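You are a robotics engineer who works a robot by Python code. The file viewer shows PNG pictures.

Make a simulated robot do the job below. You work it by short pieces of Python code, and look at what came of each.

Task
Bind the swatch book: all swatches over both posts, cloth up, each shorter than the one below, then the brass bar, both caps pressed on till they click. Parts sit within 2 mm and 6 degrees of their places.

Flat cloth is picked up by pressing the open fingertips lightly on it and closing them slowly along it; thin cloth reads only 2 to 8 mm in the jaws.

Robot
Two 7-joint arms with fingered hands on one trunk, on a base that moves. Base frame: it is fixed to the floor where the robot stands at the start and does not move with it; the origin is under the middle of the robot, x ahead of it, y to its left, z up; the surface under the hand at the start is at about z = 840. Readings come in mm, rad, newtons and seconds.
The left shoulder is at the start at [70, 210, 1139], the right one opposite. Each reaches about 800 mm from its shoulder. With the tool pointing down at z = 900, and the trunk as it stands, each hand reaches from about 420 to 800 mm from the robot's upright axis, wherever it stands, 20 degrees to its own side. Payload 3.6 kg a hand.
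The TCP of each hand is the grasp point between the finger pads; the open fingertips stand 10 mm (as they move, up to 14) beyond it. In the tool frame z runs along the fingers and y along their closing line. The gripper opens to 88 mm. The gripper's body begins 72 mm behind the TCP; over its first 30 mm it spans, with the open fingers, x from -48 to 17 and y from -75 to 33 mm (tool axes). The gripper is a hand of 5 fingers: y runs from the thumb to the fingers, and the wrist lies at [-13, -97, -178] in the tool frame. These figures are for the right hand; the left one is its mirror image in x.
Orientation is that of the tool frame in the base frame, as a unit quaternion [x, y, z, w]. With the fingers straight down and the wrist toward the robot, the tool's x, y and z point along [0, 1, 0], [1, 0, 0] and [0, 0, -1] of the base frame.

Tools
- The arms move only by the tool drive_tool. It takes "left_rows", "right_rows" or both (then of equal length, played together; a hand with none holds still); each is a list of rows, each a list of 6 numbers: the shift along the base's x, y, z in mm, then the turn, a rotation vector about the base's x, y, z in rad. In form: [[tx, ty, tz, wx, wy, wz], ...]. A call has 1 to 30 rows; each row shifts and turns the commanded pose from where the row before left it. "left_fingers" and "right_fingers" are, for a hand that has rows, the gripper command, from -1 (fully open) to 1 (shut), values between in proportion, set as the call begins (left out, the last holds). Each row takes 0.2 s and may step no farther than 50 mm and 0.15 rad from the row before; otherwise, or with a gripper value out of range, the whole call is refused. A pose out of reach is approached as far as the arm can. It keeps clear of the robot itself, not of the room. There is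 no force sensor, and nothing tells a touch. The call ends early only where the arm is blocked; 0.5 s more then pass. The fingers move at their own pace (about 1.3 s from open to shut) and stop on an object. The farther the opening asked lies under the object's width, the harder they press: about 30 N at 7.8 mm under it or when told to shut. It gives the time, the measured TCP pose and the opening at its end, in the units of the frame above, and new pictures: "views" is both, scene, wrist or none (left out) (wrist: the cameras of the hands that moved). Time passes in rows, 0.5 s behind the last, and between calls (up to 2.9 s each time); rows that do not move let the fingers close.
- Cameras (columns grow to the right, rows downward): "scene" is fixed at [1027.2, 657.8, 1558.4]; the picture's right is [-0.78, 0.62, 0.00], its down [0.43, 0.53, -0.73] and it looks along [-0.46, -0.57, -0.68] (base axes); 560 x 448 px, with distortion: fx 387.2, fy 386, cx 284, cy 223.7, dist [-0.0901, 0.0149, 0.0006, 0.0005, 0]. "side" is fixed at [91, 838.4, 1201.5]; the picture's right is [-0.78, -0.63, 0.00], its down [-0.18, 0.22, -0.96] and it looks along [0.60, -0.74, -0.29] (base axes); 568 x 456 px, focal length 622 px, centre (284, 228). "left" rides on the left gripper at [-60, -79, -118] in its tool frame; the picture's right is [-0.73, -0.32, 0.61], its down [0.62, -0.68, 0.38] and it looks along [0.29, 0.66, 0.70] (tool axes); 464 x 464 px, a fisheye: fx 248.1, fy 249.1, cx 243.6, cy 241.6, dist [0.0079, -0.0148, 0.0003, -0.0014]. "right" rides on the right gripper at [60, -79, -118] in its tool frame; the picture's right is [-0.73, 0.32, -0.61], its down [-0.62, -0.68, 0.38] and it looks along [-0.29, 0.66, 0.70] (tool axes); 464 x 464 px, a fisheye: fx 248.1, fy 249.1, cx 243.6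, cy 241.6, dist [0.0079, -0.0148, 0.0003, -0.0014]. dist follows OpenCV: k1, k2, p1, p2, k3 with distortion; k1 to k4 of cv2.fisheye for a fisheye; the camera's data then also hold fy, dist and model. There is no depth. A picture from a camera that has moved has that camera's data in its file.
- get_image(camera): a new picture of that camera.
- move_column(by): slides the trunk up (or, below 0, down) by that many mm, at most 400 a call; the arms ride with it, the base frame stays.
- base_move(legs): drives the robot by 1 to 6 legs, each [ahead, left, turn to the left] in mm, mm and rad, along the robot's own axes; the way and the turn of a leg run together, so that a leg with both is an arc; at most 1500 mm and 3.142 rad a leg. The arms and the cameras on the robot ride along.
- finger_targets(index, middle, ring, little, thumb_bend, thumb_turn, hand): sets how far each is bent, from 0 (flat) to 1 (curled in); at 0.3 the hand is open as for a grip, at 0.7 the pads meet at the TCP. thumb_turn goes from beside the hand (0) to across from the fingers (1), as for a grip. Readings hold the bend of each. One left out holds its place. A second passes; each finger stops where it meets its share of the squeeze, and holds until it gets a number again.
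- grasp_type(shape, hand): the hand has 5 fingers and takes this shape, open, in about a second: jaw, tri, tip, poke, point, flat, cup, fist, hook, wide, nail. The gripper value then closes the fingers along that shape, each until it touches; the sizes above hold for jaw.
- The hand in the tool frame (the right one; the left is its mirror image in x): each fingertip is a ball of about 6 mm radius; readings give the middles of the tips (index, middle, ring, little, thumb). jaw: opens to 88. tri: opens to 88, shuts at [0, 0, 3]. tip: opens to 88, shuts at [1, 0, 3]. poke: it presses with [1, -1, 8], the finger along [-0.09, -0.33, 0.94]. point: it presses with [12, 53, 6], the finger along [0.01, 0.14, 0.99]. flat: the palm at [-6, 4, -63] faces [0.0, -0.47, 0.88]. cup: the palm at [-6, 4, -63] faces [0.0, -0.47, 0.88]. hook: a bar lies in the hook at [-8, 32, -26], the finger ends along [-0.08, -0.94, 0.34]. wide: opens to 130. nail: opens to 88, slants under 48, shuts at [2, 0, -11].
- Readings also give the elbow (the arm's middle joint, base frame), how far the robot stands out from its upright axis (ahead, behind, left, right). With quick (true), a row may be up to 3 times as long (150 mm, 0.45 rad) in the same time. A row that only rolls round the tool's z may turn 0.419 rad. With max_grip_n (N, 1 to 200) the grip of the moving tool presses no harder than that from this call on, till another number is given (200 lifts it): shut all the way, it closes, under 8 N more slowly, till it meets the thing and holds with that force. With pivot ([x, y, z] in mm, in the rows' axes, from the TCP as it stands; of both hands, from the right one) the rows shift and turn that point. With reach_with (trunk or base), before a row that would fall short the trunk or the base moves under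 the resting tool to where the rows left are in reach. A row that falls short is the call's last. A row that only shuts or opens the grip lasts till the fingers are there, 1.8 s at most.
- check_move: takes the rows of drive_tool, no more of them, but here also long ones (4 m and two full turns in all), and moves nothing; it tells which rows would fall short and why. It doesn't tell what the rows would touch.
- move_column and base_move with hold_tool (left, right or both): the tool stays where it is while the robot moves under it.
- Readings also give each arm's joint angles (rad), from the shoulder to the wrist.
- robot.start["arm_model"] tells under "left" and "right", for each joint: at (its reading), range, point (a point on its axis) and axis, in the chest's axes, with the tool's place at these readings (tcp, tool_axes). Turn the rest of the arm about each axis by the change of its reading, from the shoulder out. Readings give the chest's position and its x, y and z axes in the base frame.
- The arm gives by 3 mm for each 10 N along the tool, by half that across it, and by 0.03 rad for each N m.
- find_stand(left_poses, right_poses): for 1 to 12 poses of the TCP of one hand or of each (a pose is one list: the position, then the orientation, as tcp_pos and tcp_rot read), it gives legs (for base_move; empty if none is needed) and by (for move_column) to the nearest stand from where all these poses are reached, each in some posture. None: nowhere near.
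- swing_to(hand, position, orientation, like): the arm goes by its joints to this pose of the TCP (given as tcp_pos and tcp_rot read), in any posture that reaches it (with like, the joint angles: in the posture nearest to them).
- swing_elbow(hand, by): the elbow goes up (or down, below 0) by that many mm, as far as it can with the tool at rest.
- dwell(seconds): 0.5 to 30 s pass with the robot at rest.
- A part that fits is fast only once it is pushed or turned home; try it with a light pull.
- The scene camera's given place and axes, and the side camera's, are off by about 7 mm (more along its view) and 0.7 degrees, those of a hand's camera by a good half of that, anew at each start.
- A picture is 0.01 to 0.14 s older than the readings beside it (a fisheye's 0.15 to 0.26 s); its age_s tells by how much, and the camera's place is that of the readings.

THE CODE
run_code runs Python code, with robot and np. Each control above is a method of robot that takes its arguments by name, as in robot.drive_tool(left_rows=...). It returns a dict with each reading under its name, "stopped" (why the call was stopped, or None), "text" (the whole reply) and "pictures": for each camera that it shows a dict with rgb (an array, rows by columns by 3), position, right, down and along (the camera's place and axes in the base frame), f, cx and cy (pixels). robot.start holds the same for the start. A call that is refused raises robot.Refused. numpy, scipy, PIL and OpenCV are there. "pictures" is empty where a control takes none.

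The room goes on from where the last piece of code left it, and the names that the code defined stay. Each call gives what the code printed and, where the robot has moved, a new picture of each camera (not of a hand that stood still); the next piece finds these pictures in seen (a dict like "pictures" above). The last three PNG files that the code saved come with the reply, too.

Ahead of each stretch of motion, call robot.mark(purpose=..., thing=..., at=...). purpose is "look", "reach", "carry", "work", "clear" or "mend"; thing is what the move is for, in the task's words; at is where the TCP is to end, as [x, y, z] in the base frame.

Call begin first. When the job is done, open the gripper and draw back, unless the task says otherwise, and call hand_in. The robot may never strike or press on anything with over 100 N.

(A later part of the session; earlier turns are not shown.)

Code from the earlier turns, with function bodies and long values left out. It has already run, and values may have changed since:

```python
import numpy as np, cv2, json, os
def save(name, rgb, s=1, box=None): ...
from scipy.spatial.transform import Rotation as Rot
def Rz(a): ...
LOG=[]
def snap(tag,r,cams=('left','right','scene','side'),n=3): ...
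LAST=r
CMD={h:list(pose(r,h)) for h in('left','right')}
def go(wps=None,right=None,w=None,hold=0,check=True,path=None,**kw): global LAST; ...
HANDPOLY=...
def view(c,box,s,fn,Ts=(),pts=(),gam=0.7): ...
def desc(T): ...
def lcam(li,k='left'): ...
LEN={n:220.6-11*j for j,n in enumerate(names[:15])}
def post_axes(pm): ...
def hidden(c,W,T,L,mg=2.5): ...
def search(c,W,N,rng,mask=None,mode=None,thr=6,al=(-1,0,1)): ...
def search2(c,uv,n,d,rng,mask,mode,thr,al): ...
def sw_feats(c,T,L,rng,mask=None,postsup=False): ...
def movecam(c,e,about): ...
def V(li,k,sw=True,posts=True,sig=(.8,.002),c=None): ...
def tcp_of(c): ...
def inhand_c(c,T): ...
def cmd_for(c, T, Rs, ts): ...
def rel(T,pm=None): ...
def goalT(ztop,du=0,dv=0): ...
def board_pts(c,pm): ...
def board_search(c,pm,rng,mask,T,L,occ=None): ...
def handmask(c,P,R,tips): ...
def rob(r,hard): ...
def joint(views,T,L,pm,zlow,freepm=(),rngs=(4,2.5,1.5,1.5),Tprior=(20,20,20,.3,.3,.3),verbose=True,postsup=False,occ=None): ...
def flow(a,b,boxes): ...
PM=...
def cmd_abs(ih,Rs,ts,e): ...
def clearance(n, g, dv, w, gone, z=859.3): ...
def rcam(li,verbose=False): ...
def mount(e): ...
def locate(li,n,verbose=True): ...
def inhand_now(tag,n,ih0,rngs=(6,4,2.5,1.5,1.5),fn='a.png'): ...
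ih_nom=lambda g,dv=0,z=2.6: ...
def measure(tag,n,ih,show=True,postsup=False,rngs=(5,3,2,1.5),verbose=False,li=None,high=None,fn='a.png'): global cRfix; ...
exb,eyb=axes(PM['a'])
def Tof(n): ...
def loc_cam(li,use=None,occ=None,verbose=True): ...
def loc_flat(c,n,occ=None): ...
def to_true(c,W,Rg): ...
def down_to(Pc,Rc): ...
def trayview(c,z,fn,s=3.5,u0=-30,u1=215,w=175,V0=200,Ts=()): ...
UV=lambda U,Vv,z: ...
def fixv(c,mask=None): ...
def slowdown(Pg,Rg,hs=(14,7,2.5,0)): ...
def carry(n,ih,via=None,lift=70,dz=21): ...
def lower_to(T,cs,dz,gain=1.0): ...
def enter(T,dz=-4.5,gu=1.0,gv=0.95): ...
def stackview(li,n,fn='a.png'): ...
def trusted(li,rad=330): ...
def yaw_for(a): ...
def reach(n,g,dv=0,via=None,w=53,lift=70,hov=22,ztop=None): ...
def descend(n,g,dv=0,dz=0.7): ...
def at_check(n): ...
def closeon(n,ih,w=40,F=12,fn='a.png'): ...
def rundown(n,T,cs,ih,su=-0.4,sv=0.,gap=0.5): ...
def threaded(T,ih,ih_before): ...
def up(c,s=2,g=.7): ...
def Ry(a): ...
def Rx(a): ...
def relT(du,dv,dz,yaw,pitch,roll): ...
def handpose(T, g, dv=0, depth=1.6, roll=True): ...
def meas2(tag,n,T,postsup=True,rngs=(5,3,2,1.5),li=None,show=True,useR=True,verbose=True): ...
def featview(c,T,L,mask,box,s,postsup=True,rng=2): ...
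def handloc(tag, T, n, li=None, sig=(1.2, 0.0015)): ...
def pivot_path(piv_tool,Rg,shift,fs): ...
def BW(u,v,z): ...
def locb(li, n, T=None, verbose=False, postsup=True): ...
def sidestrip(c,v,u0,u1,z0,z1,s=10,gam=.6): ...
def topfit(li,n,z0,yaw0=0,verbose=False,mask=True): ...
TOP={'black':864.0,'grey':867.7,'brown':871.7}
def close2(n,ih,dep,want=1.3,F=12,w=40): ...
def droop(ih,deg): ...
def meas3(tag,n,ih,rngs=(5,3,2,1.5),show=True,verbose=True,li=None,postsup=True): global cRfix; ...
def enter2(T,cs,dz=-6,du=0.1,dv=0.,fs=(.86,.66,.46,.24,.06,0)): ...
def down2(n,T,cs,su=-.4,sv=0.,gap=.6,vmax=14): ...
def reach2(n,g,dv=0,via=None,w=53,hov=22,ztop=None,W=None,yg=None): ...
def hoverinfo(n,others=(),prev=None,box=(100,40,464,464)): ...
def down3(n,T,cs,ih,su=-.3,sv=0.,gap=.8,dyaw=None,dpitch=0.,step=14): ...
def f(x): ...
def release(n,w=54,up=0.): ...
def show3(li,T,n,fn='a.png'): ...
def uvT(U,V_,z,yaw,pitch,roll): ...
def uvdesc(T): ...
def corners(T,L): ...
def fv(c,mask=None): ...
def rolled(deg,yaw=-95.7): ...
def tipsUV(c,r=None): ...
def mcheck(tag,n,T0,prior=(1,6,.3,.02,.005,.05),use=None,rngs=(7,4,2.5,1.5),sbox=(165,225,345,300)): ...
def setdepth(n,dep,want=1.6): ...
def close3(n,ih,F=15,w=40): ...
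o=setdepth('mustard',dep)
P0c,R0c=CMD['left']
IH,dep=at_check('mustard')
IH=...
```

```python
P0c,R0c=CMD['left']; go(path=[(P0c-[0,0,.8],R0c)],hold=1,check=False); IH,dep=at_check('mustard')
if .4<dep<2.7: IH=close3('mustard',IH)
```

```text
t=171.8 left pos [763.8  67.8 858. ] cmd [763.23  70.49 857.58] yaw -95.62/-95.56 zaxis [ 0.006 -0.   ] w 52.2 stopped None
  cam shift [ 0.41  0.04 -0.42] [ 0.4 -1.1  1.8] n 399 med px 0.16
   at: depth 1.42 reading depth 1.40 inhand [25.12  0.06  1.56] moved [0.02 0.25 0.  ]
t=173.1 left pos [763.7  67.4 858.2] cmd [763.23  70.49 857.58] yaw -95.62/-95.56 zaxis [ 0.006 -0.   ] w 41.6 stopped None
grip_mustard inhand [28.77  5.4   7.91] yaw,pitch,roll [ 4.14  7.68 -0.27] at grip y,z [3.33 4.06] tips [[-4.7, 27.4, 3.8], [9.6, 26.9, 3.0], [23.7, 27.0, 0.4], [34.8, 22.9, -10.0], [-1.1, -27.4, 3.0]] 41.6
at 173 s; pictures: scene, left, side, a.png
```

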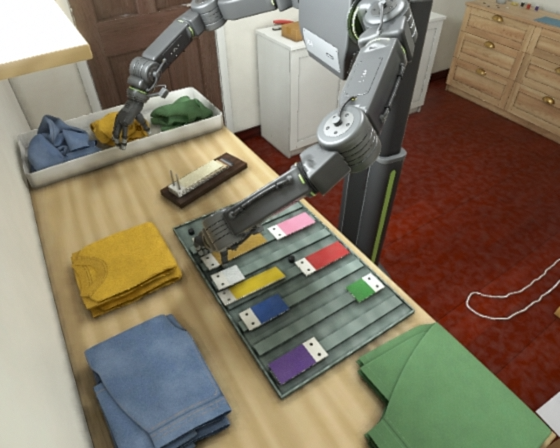

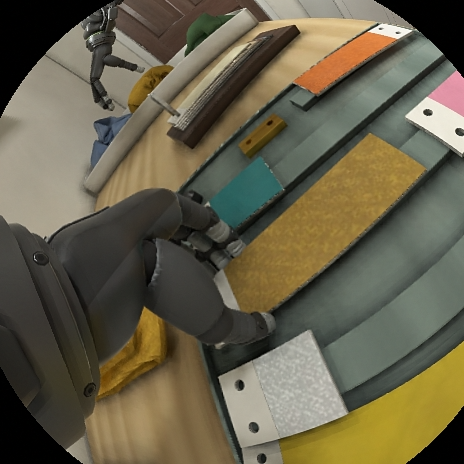

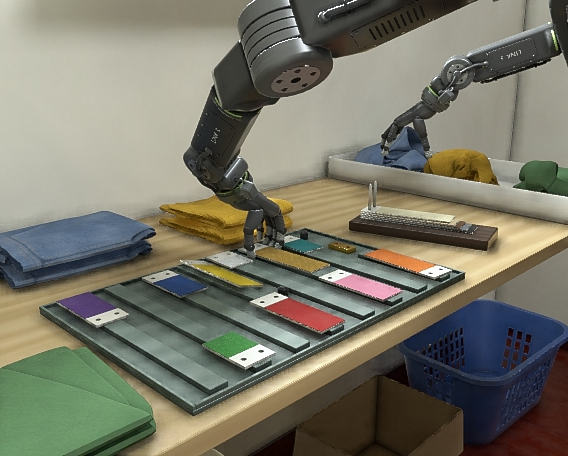

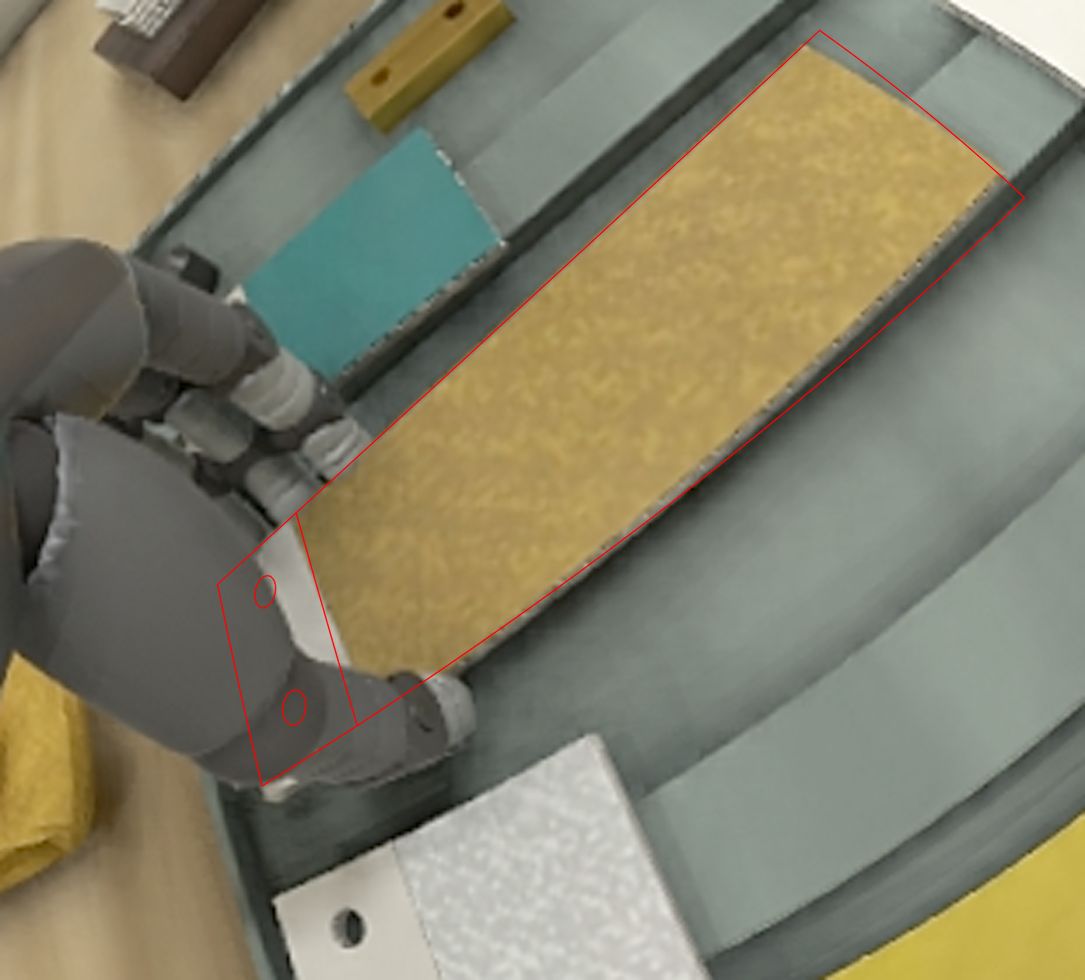

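```python
def ihpose(g,y,z,yaw,pitch,roll):
    R=Rz(np.radians(yaw))@Ry(-np.radians(pitch))@Rx(np.radians(roll))@np.diag([1.,-1,-1]); return (R,np.array([0,y,z])+g*R[:,0])
def ih_fit(li,n,g,yaws=(-4,-2.5,-1,.5),pitches=(0,),fn='a.png',verbose=True):
    c=lcam(li); P,R=tcp_of(c); best=None
    for yw in yaws:
        for pt in pitches:
            ih=ihpose(g,-.3,.6,yw,pt,1.); T,_,_=joint([fv(c,HANDPOLY)],(R@ih[0],P+R@ih[1]),LEN[n],PM,0,rngs=(5,3,2,1.5),Tprior=(1,1.5,1.5,.05,.05,.05),postsup=True,verbose=False)
            F=sw_feats(c,T,LEN[n],2,HANDPOLY,True); res=((c.proj(F['P']@T[0].T+T[1])-F['m'])*F['n']).sum(1); k=np.isin(F['tag'],(1,3,4,6)); sc=np.exp(-(res[k]/.45)**2).sum()
            if best is None or sc>best[0]: best=(sc,T)
    T=best[1]; ih=inhand_c(c,T)
    if verbose: print('score %.0f'%best[0],'inhand',ih[1].round(2),'yaw,pitch,roll',np.degrees([ih[0][1,0],ih[0][2,0],ih[0][2,1]]).round(2),'at grip y,z',(ih[1]-ih[1][0]*ih[0][:,0])[1:].round(2),'w',LOG[li][1]['left_gripper_width'])
    if fn: save(fn,featview(c,T,LEN[n],HANDPOLY,(170,90,464,390),3.5))
    return ih
IH=ih_fit(len(LOG)-1,'mustard',25.1)
def close3(n,ih,F=15,w=40):
    go([],w=w,hold=1,check=False,max_grip_n=F); snap('grip_'+n,LAST,('left','side')); print(LAST['left_fingertips']); return ih_fit(len(LOG)-1,n,ih[1][0])
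```

```text
score 116 inhand [25.02 -0.48  1.05] yaw,pitch,roll [-2.59  0.42 -1.43] at grip y,z [0.65 0.86] w 41.6
at 173 s; pictures: a.png
```

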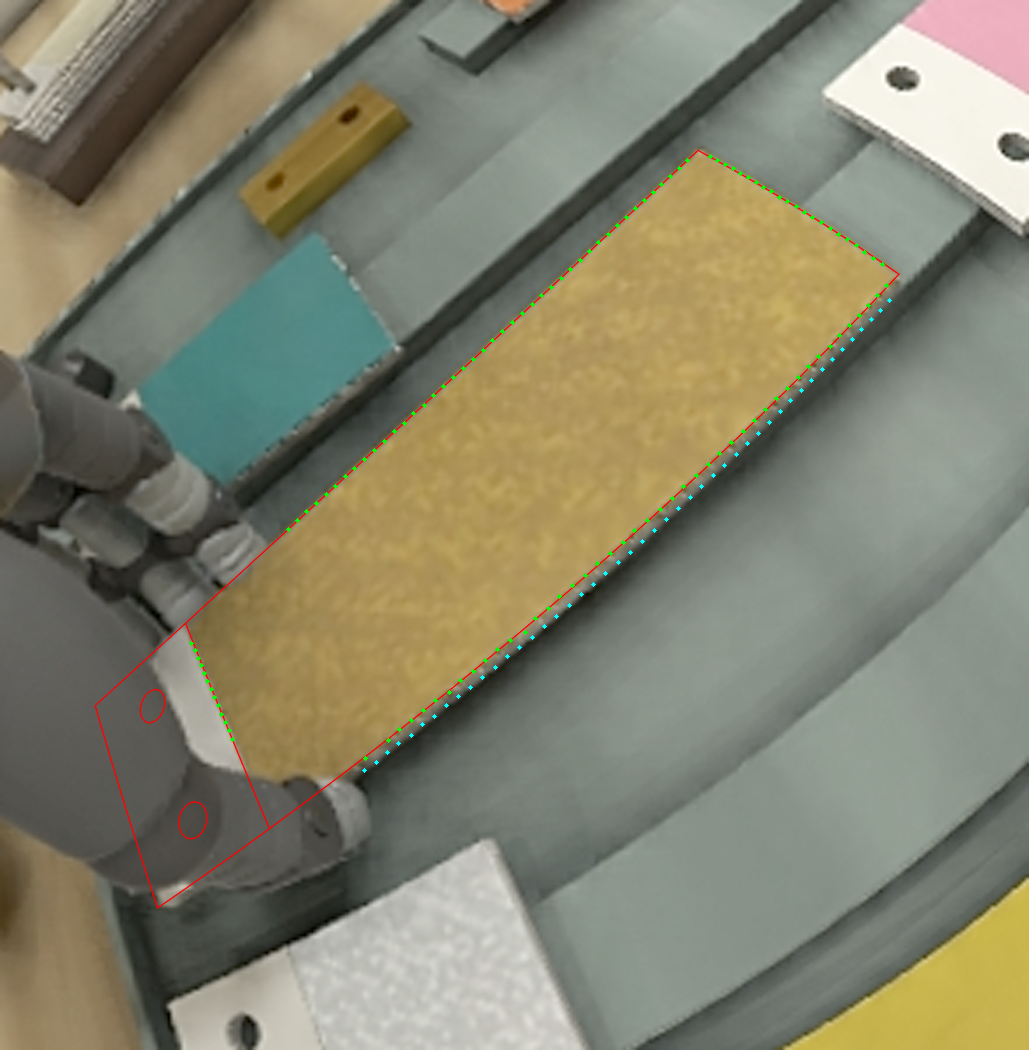

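```python
ED=np.r_[.7*exb-1.3*eyb+[0,0,-.2],0,0,3]
def ihpar(ih): return np.degrees([ih[0][1,0],ih[0][2,0],ih[0][2,1]])
def meas4(tag,n,ih,dp=(-3,-1.5,0,1.5),dy=(-1.2,0,1.2),**kw):
    snap(tag,LAST,('left','right','side')); li=len(LOG)-1; y,p,_=ihpar(ih)
    ih2=ih_fit(li,n,ih[1][0],yaws=[y+d for d in dy],pitches=[p+d for d in dp],fn=None)
    return meas3(tag,n,ih2,li=li,rngs=(4,2.5,1.5),**kw)
print(ihpar(ihpose(25,0,0,-2,-3,1)))
IHd=droop(IH,1.8)
r=carry('mustard',IHd,dz=10.5)
T,cs,IH=meas4('high','mustard',IHd)
```

```text
[-1.997 -2.999 -0.999]
t=177.4 left pos [ 703.6 -225.5  946.1] cmd [ 701.03 -223.93  944.95] yaw -82.30/-82.22 zaxis [-0.022 -0.024] w 42.3 stopped None
score 88 inhand [25.59 -0.77  0.55] yaw,pitch,roll [-1.87 -0.67 -2.2 ] at grip y,z [0.07 0.85] w 42.3
  view 0 shift [ 0.09 -1.06 -0.73] [ 0.5  1.1 -0.3] {0: (45, -0.62), 1: (43, 0.01), 3: (13, -0.42), 4: (22, -0.11), 6: (46, 0.11)} posts  board (47, 0.08)
  view 1 shift [0.1  0.33 0.33] [ 0.1  0.  -0.1] {1: (3, -1.54), 7: (6, -0.85)} posts (16, 0.23) board 
  sigma [0.36 0.38 0.45] [0.23 0.31 0.26] {}
high rel [ 1.47 -0.8   9.66 -1.52 -1.46  1.13] | track uvz [ 1.17 -1.32  0.41] [ 3.1  1.3 -0.3] | inhand [26.09  0.14  1.68] [-1.29  0.07 -2.32] at grip y,z [0.72 1.65] w 42.3
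at 177 s; pictures: scene, left, side, a.png
```

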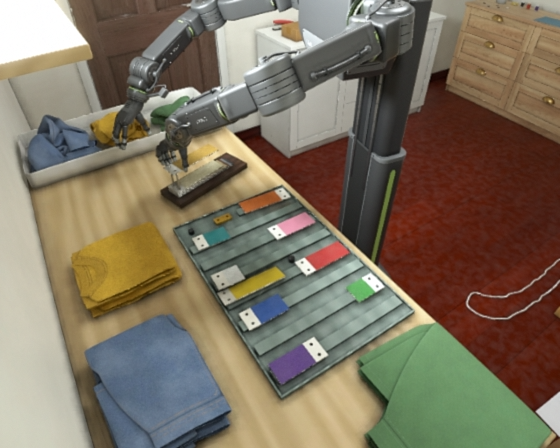

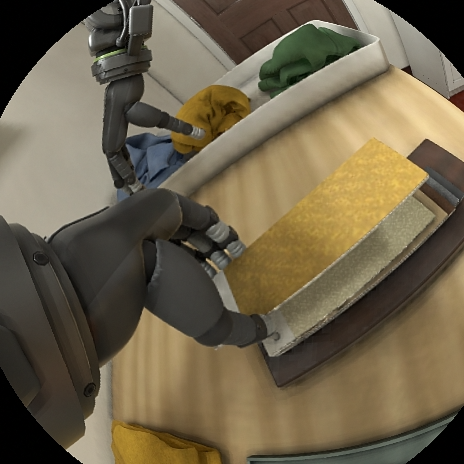

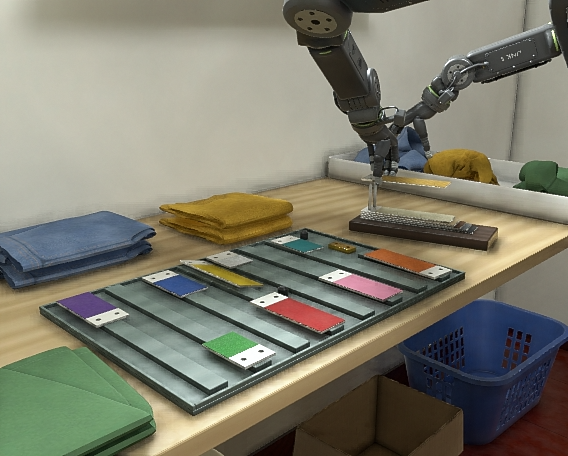

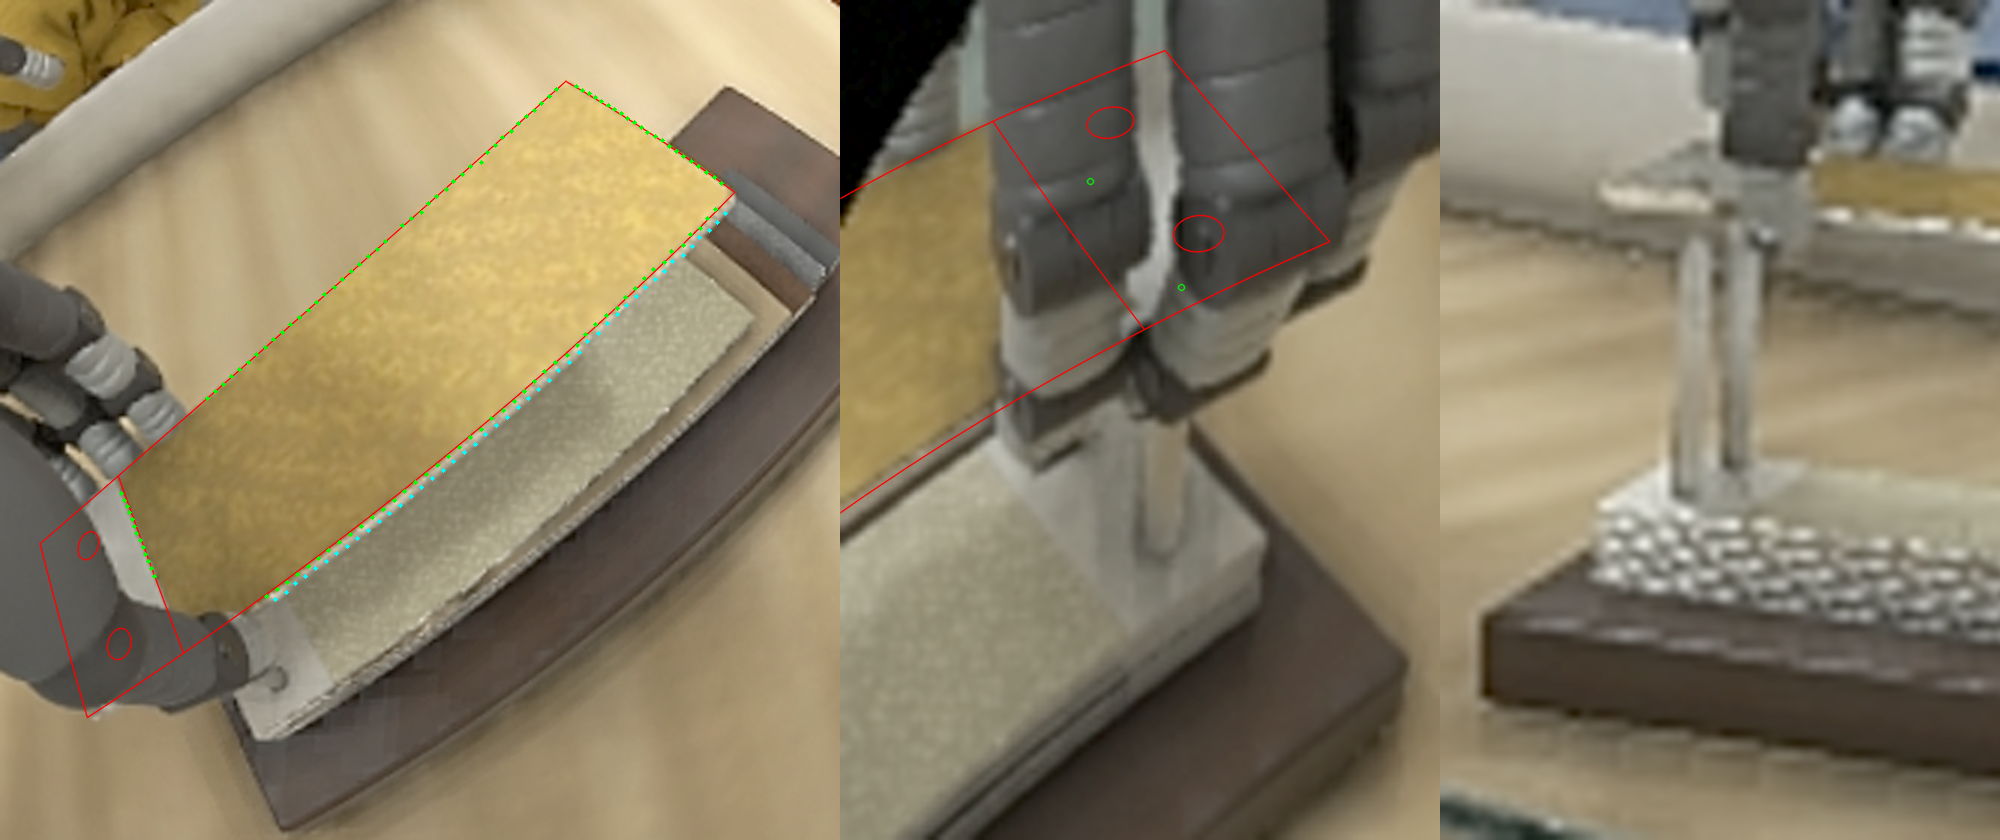

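```python
Tb=relT(1.2,-.3,10.2,-1.2,-1.1,1.0)
r=enter2(Tb,cs,du=-.1,dv=-.5)
T,cs,IH=meas4('in','mustard',inhand_c(cs[0],Tb))
```

```text
t=179.1 left pos [ 699.8 -225.2  930. ] cmd [ 699.84 -224.88  928.24] yaw -81.05/-81.05 zaxis [ 0.005 -0.042] w 42.3 stopped None
score 77 inhand [23.72 -2.12 -5.89] yaw,pitch,roll [-0.35 -7.8  -5.25] at grip y,z [-1.97 -2.66] w 42.3
  view 0 shift [ 0.43 -2.47  0.36] [-0.3  0.7  0.5] {0: (42, -0.64), 1: (46, 0.01), 3: (12, -0.22), 4: (14, -0.25), 6: (45, 0.29)} posts  board (42, 0.08)
  view 1 shift [-0.08  0.2   0.14] [ 0.1  0.  -0. ] {1: (1, 1.51), 7: (6, -0.53)} posts (3, 0.03) board 
  sigma [0.35 0.48 0.55] [0.2  0.34 0.28] {}
in rel [-3.25  2.2   2.86 -0.28  8.5   2.87] | track uvz [ 0.66 -1.71  1.1 ] [ 1.5 -0.4 -0.6] | inhand [23.03 -3.04 -7.1 ] [-0.98 -8.66 -5.16] at grip y,z [-2.64 -3.62] w 42.3
at 179 s; pictures: scene, left, side, a.png
```

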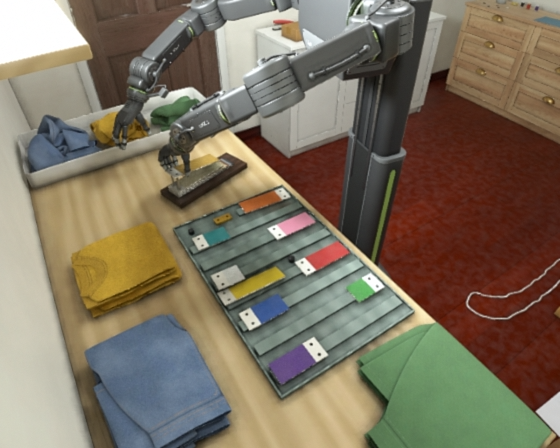

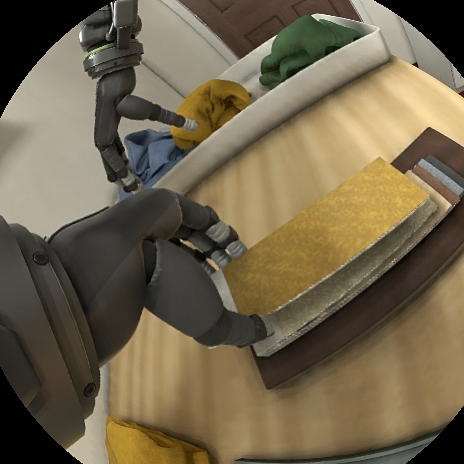

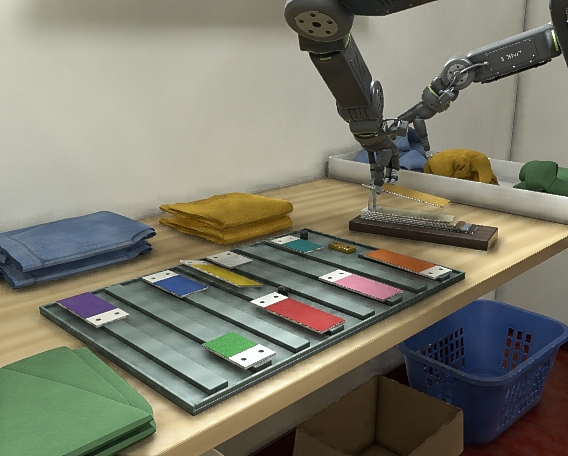

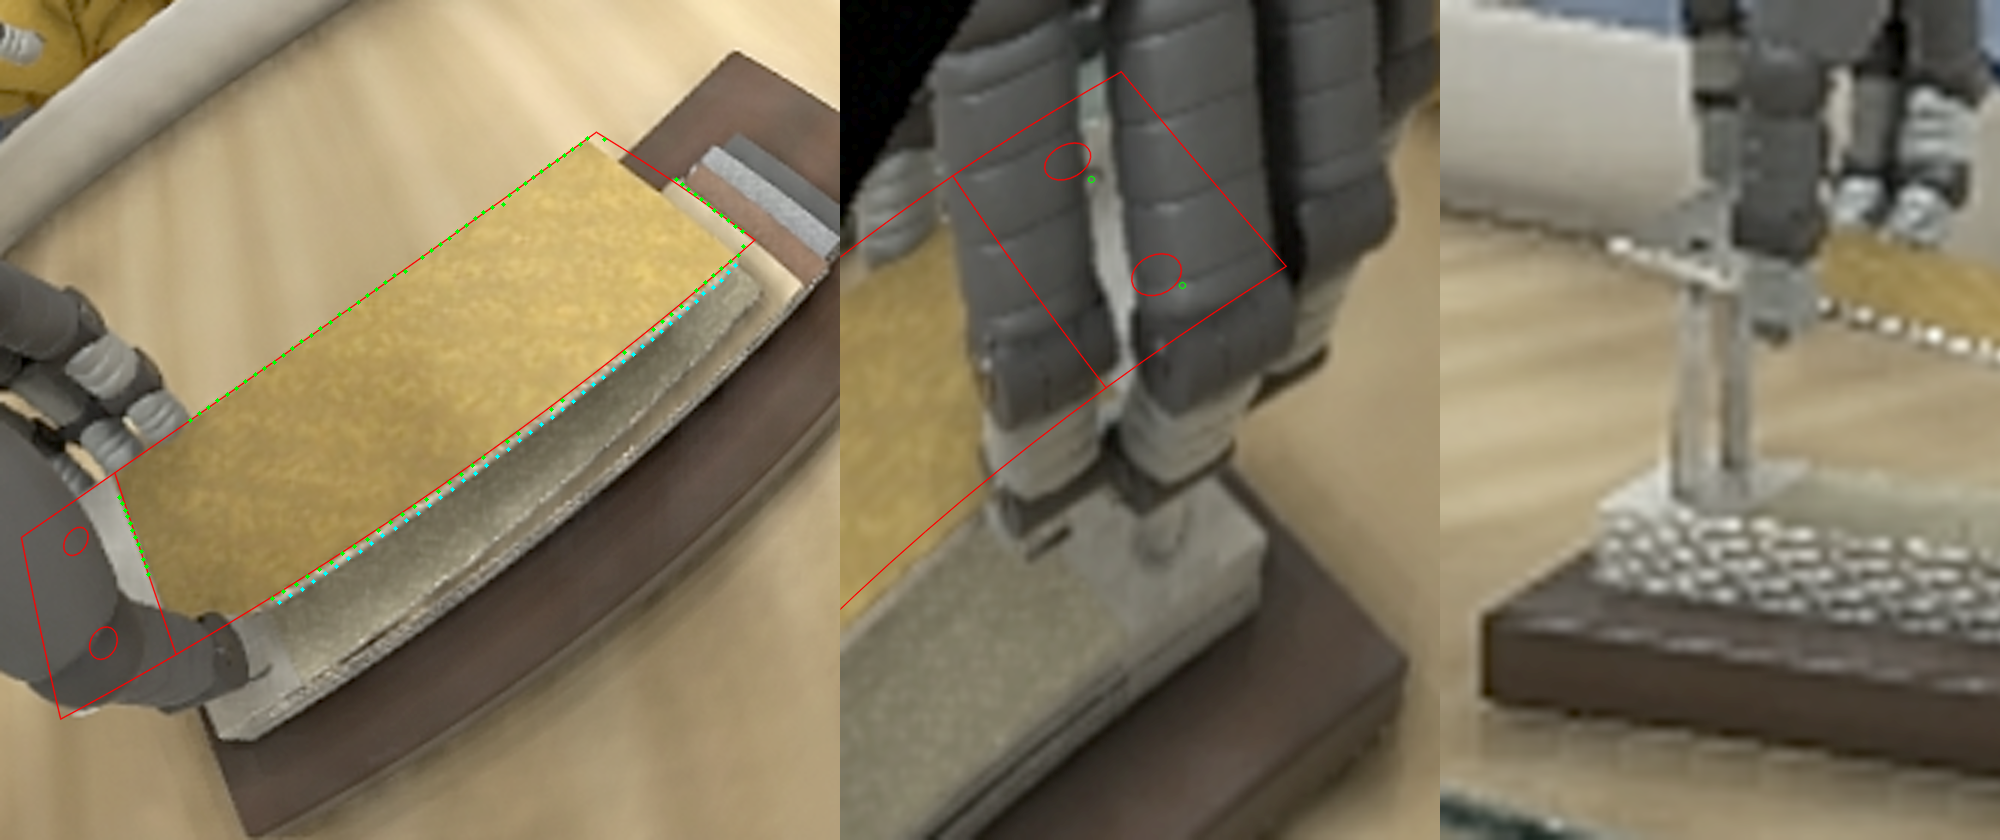

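```python
li=len(LOG)-1
ih2=ih_fit(li,'mustard',25.5,yaws=(-3,-2,-1,0),pitches=(-9,-11,-13),fn='b.png')
T,cs,IH=meas3('in','mustard',ih2,li=li,rngs=(2.5,1.5))
save('c.png',view(lcam(li,'side'),(355,172,400,200),30,None,[(T,LEN['mustard'])],[A+[0,0,PM['zt']] for A in post_axes(PM)]))
```

```text
score 100 inhand [25.58 -0.43 -2.86] yaw,pitch,roll [-0.92 -8.63 -2.  ] at grip y,z [-0.02  0.99] w 42.3
  view 0 shift [ 0.28 -1.42  0.74] [-1.4  0.6  2.7] {0: (32, -0.23), 1: (46, 0.06), 3: (12, 0.0), 4: (22, -0.07), 6: (46, 0.28)} posts  board (45, 0.24)
  view 1 shift [-0.11 -0.17 -0.19] [-0.1 -0.   0.1] {1: (6, 0.57), 7: (6, 0.15)} posts (3, 0.31) board 
  sigma [0.33 0.4  0.51] [0.22 0.3  0.22] {}
in rel [-1.05  0.98 -0.3   0.06  8.8  -0.35] | track uvz [ 0.7  -0.65  1.48] [ 0.3 -0.5  1.7] | inhand [25.26 -0.9  -3.48] [-1.18 -8.97 -2.01] at grip y,z [-0.38  0.47] w 42.3
at 179 s; pictures: b.png, a.png, c.png
```

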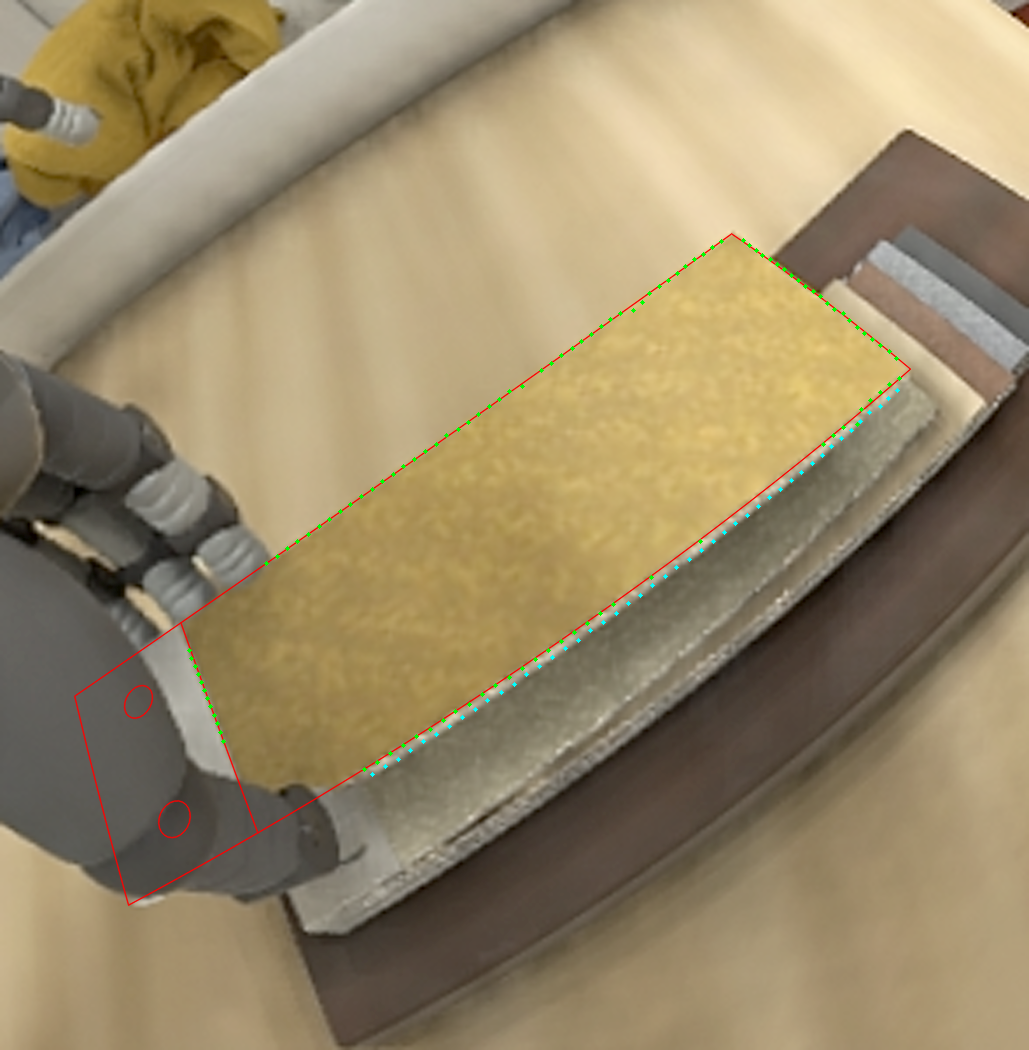

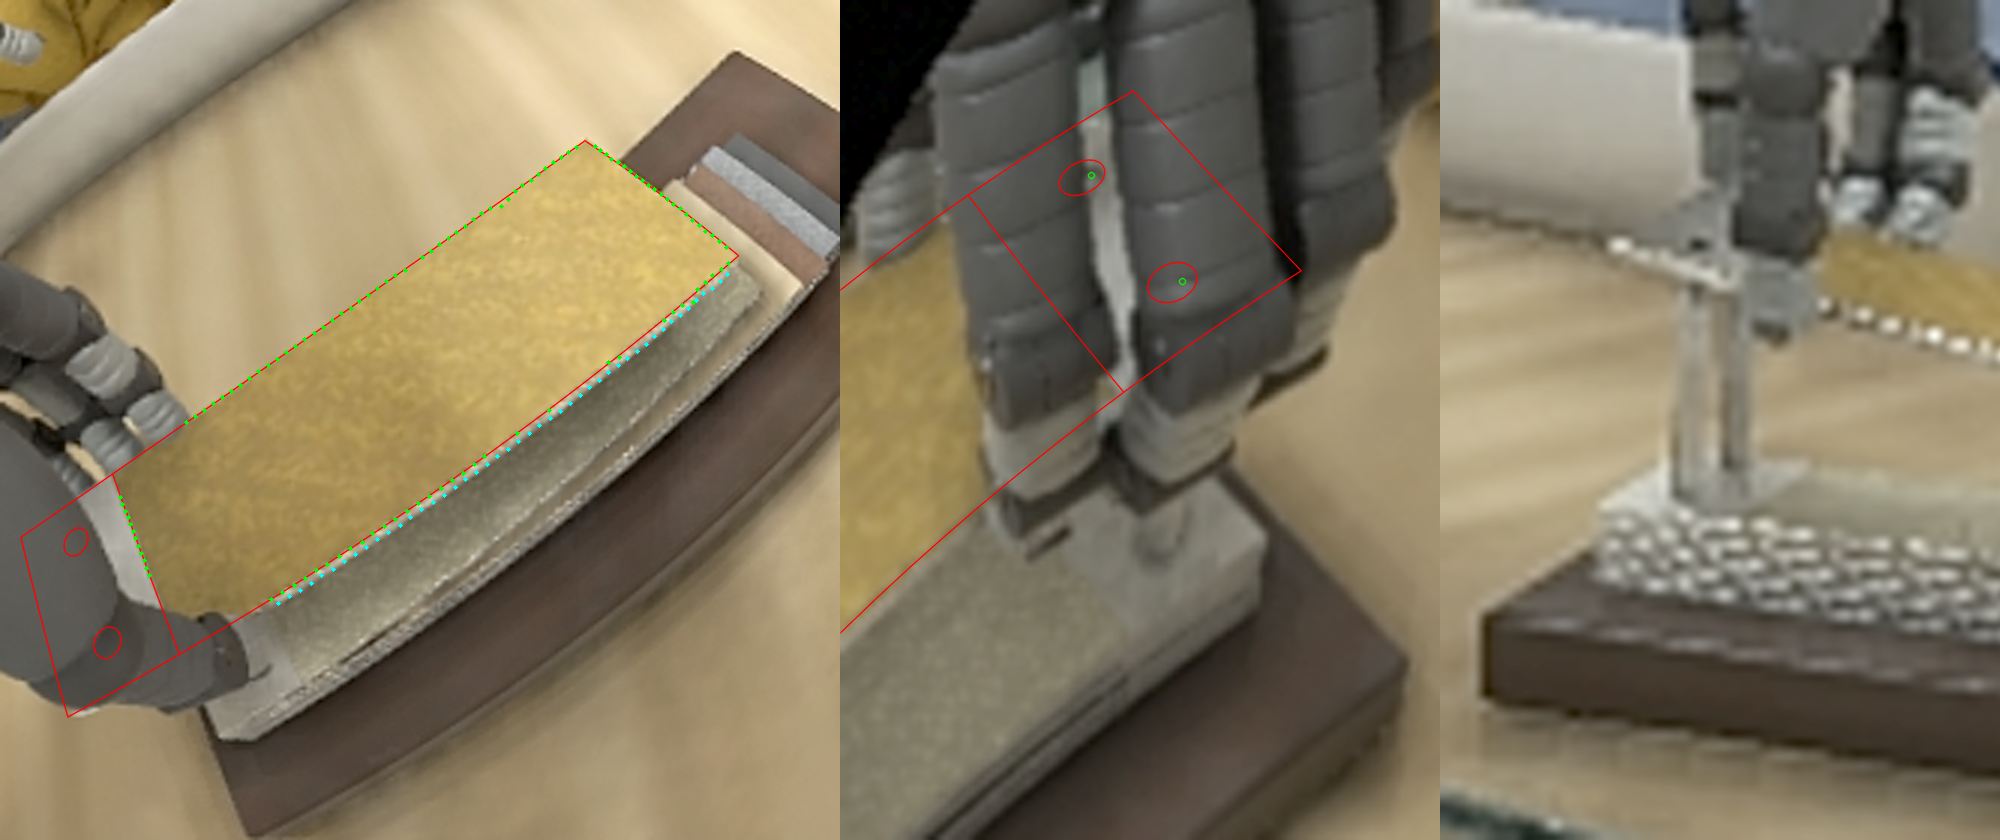

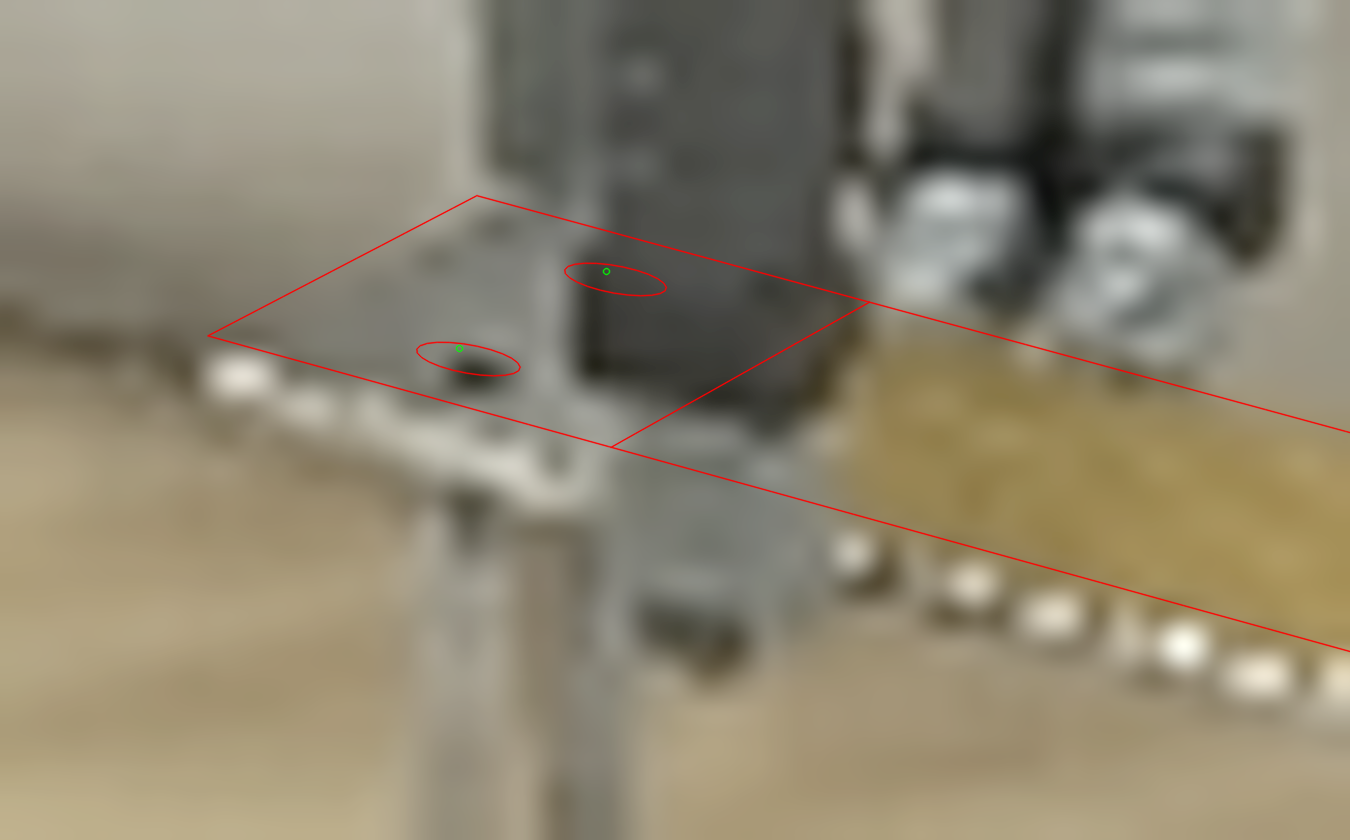

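```python
R0c=CMD['left'][1]; Rg=Rot.from_rotvec(np.radians(7.5)*eyb).as_matrix()@R0c
r=go(path=[(p+.4*exb,R) for p,R in pivot_path(IH[1]+[0,0,3.0],Rg,[0,0,-8.],[(.2,0),(.5,.08),(.8,.3),(1,.65),(1,1)])])
T,cs,IH=meas4('in2','mustard',IH,dp=(-6,-4,-2,0,2))
```

```text
t=180.7 left pos [ 700.6 -226.2  924.3] cmd [ 700.4  -224.78  923.55] yaw -80.88/-80.73 zaxis [-0.121 -0.061] w 42.6 stopped None
score 94 inhand [25.41 -0.68 -1.97] yaw,pitch,roll [-1.93 -6.91 -1.51] at grip y,z [0.18 1.09] w 42.6
  view 0 shift [ 0.57  0.94 -0.94] [-0.1  0.2  0.4] {0: (41, -0.34), 1: (44, 0.03), 3: (12, -0.03), 4: (22, -0.03), 6: (46, 0.17)} posts  board (42, 0.07)
  view 1 shift [0.04 0.01 0.02] [ 0. -0. -0.] {1: (6, 0.32), 7: (6, -0.19)} posts (1, 1.61) board 
  sigma [0.34 0.39 0.51] [0.22 0.32 0.25] {}
in2 rel [ -0.38   1.25 -10.63   0.47  -0.77  -0.64] | track uvz [0.57 0.12 0.8 ] [ 3.2 -2.5 -1.3] | inhand [25.5  -0.55 -1.79] [-1.85 -6.8  -1.51] at grip y,z [0.27 1.23] w 42.6
at 181 s; pictures: scene, left, side, a.png
```

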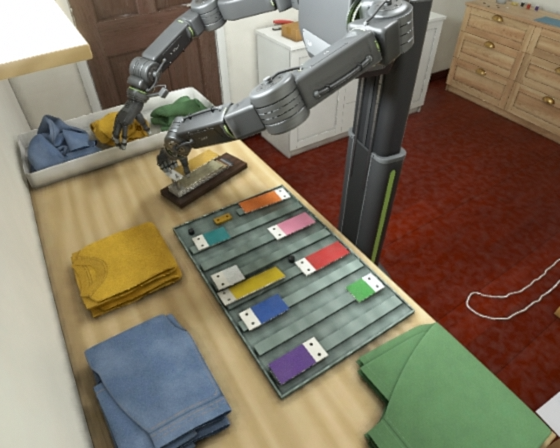

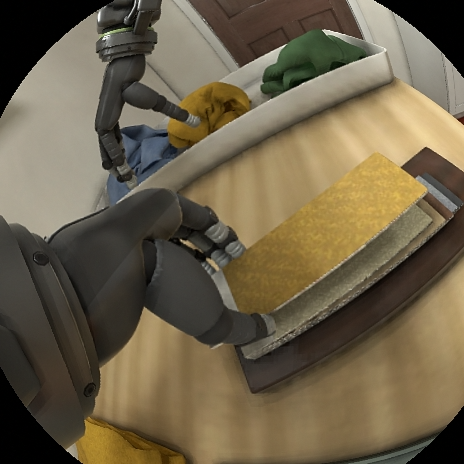

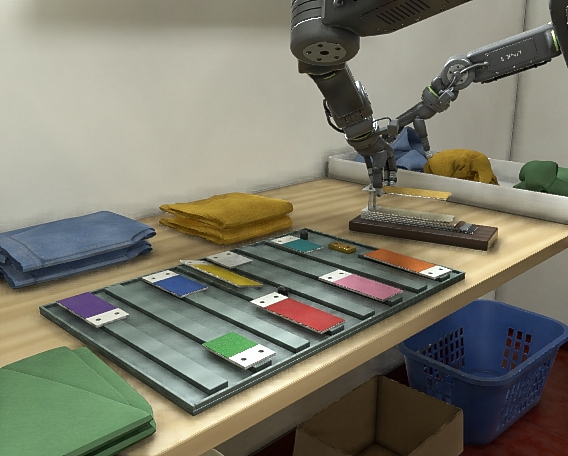

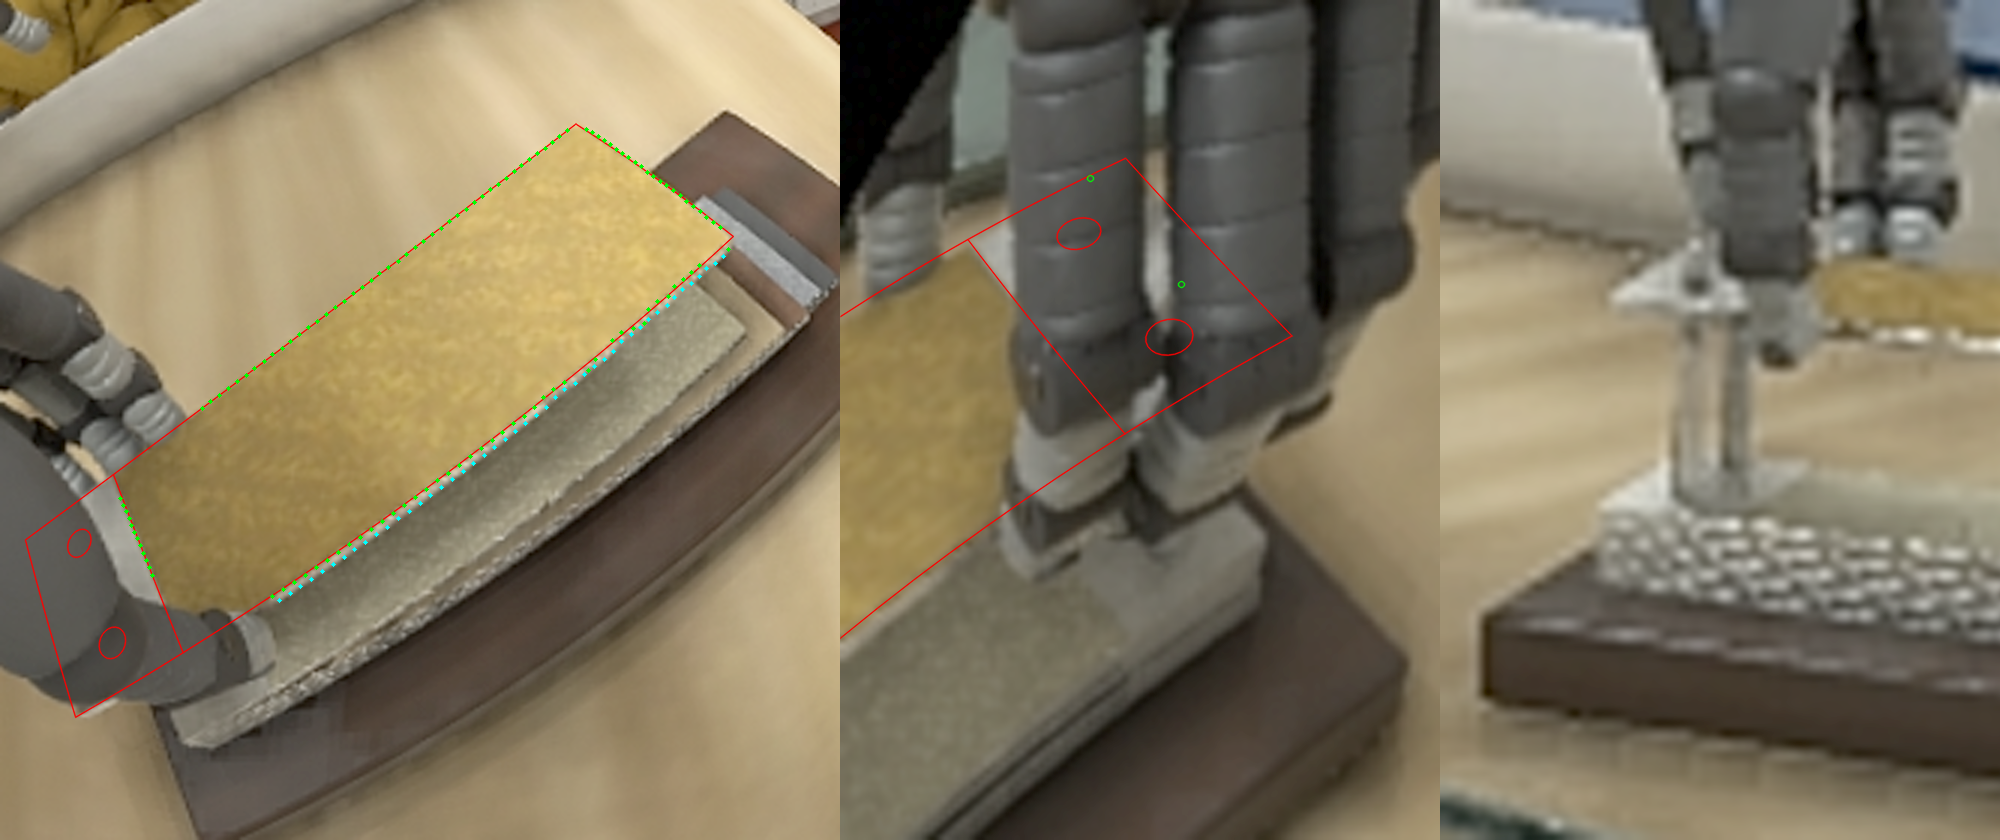

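```python
def down4(n,T,cs,ih,su=0.,sv=0.,gap=1.0,dyaw=None,dpitch=0.,step=12):
    P,R=tcp_of(cs[0]); P=P.copy(); P[2]=.5*(P[2]+LAST['left_tcp_pos'][2]); low=min((P+R@np.array(t))[2] for t in LAST['left_fingertips'])-7.0
    h=low-(max(TOP.values())+gap); R0c=CMD['left'][1]; dyaw=-rel(T)[3] if dyaw is None else dyaw
    Rg=Rot.from_rotvec(np.radians(dpitch)*eyb).as_matrix()@Rz(np.radians(dyaw))@R0c; h+=np.radians(dpitch)*ih[1][0]; print('down by',round(h,1))
    N=max(3,int(np.ceil(h/step))+1); w=np.minimum(1,np.minimum((np.arange(N)+.8)/1.5,(N-np.arange(N)-.3)/1.6)); s=np.cumsum(w)/w.sum()
    return go(path=[(p+(su*exb+sv*eyb)*f,R) for f,(p,R) in zip(s,pivot_path(ih[1],Rg,[0,0,-h],[(min(1,f*1.5),f) for f in s]))])
r=down4('mustard',T,cs,IH,su=.3,sv=.8,dyaw=-.5)
T,cs,IH=meas4('down','mustard',IH,dp=(-4,-2,0,4,10))
```

```text
down by 34.2
t=182.1 left pos [ 700.4 -225.5  891.8] cmd [ 700.51 -223.72  889.32] yaw -80.88/-81.23 zaxis [-0.121 -0.061] w 42.6 stopped None
score 89 inhand [24.74 -2.83 -4.29] yaw,pitch,roll [-2.21 -8.83  1.47] at grip y,z [-1.88 -0.48] w 42.6
  view 0 shift [ 0.47 -1.6  -0.37] [ 0.4  0.1 -1. ] {0: (46, -0.07), 1: (43, -0.01), 3: (11, -0.11), 4: (17, -0.03), 6: (44, 0.04)} posts  board (35, 0.05)
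  view 1 shift [-0.06  0.31  0.19] [ 0.1  0.  -0. ] {0: (1, -0.04), 1: (1, -0.0), 7: (10, -0.47)} posts  board 
  sigma [0.33 0.39 0.5 ] [0.23 0.32 0.21] {}
down rel [ -1.37   1.37 -41.23   0.55   0.92  -3.5 ] | track uvz [-0.6  -2.62  2.61] [ 5.1 -2.9  6.2] | inhand [25.09 -2.33 -3.62] [-1.92 -8.44  1.44] at grip y,z [-1.49  0.07] w 42.6
at 182 s; pictures: scene, left, side, a.png
```

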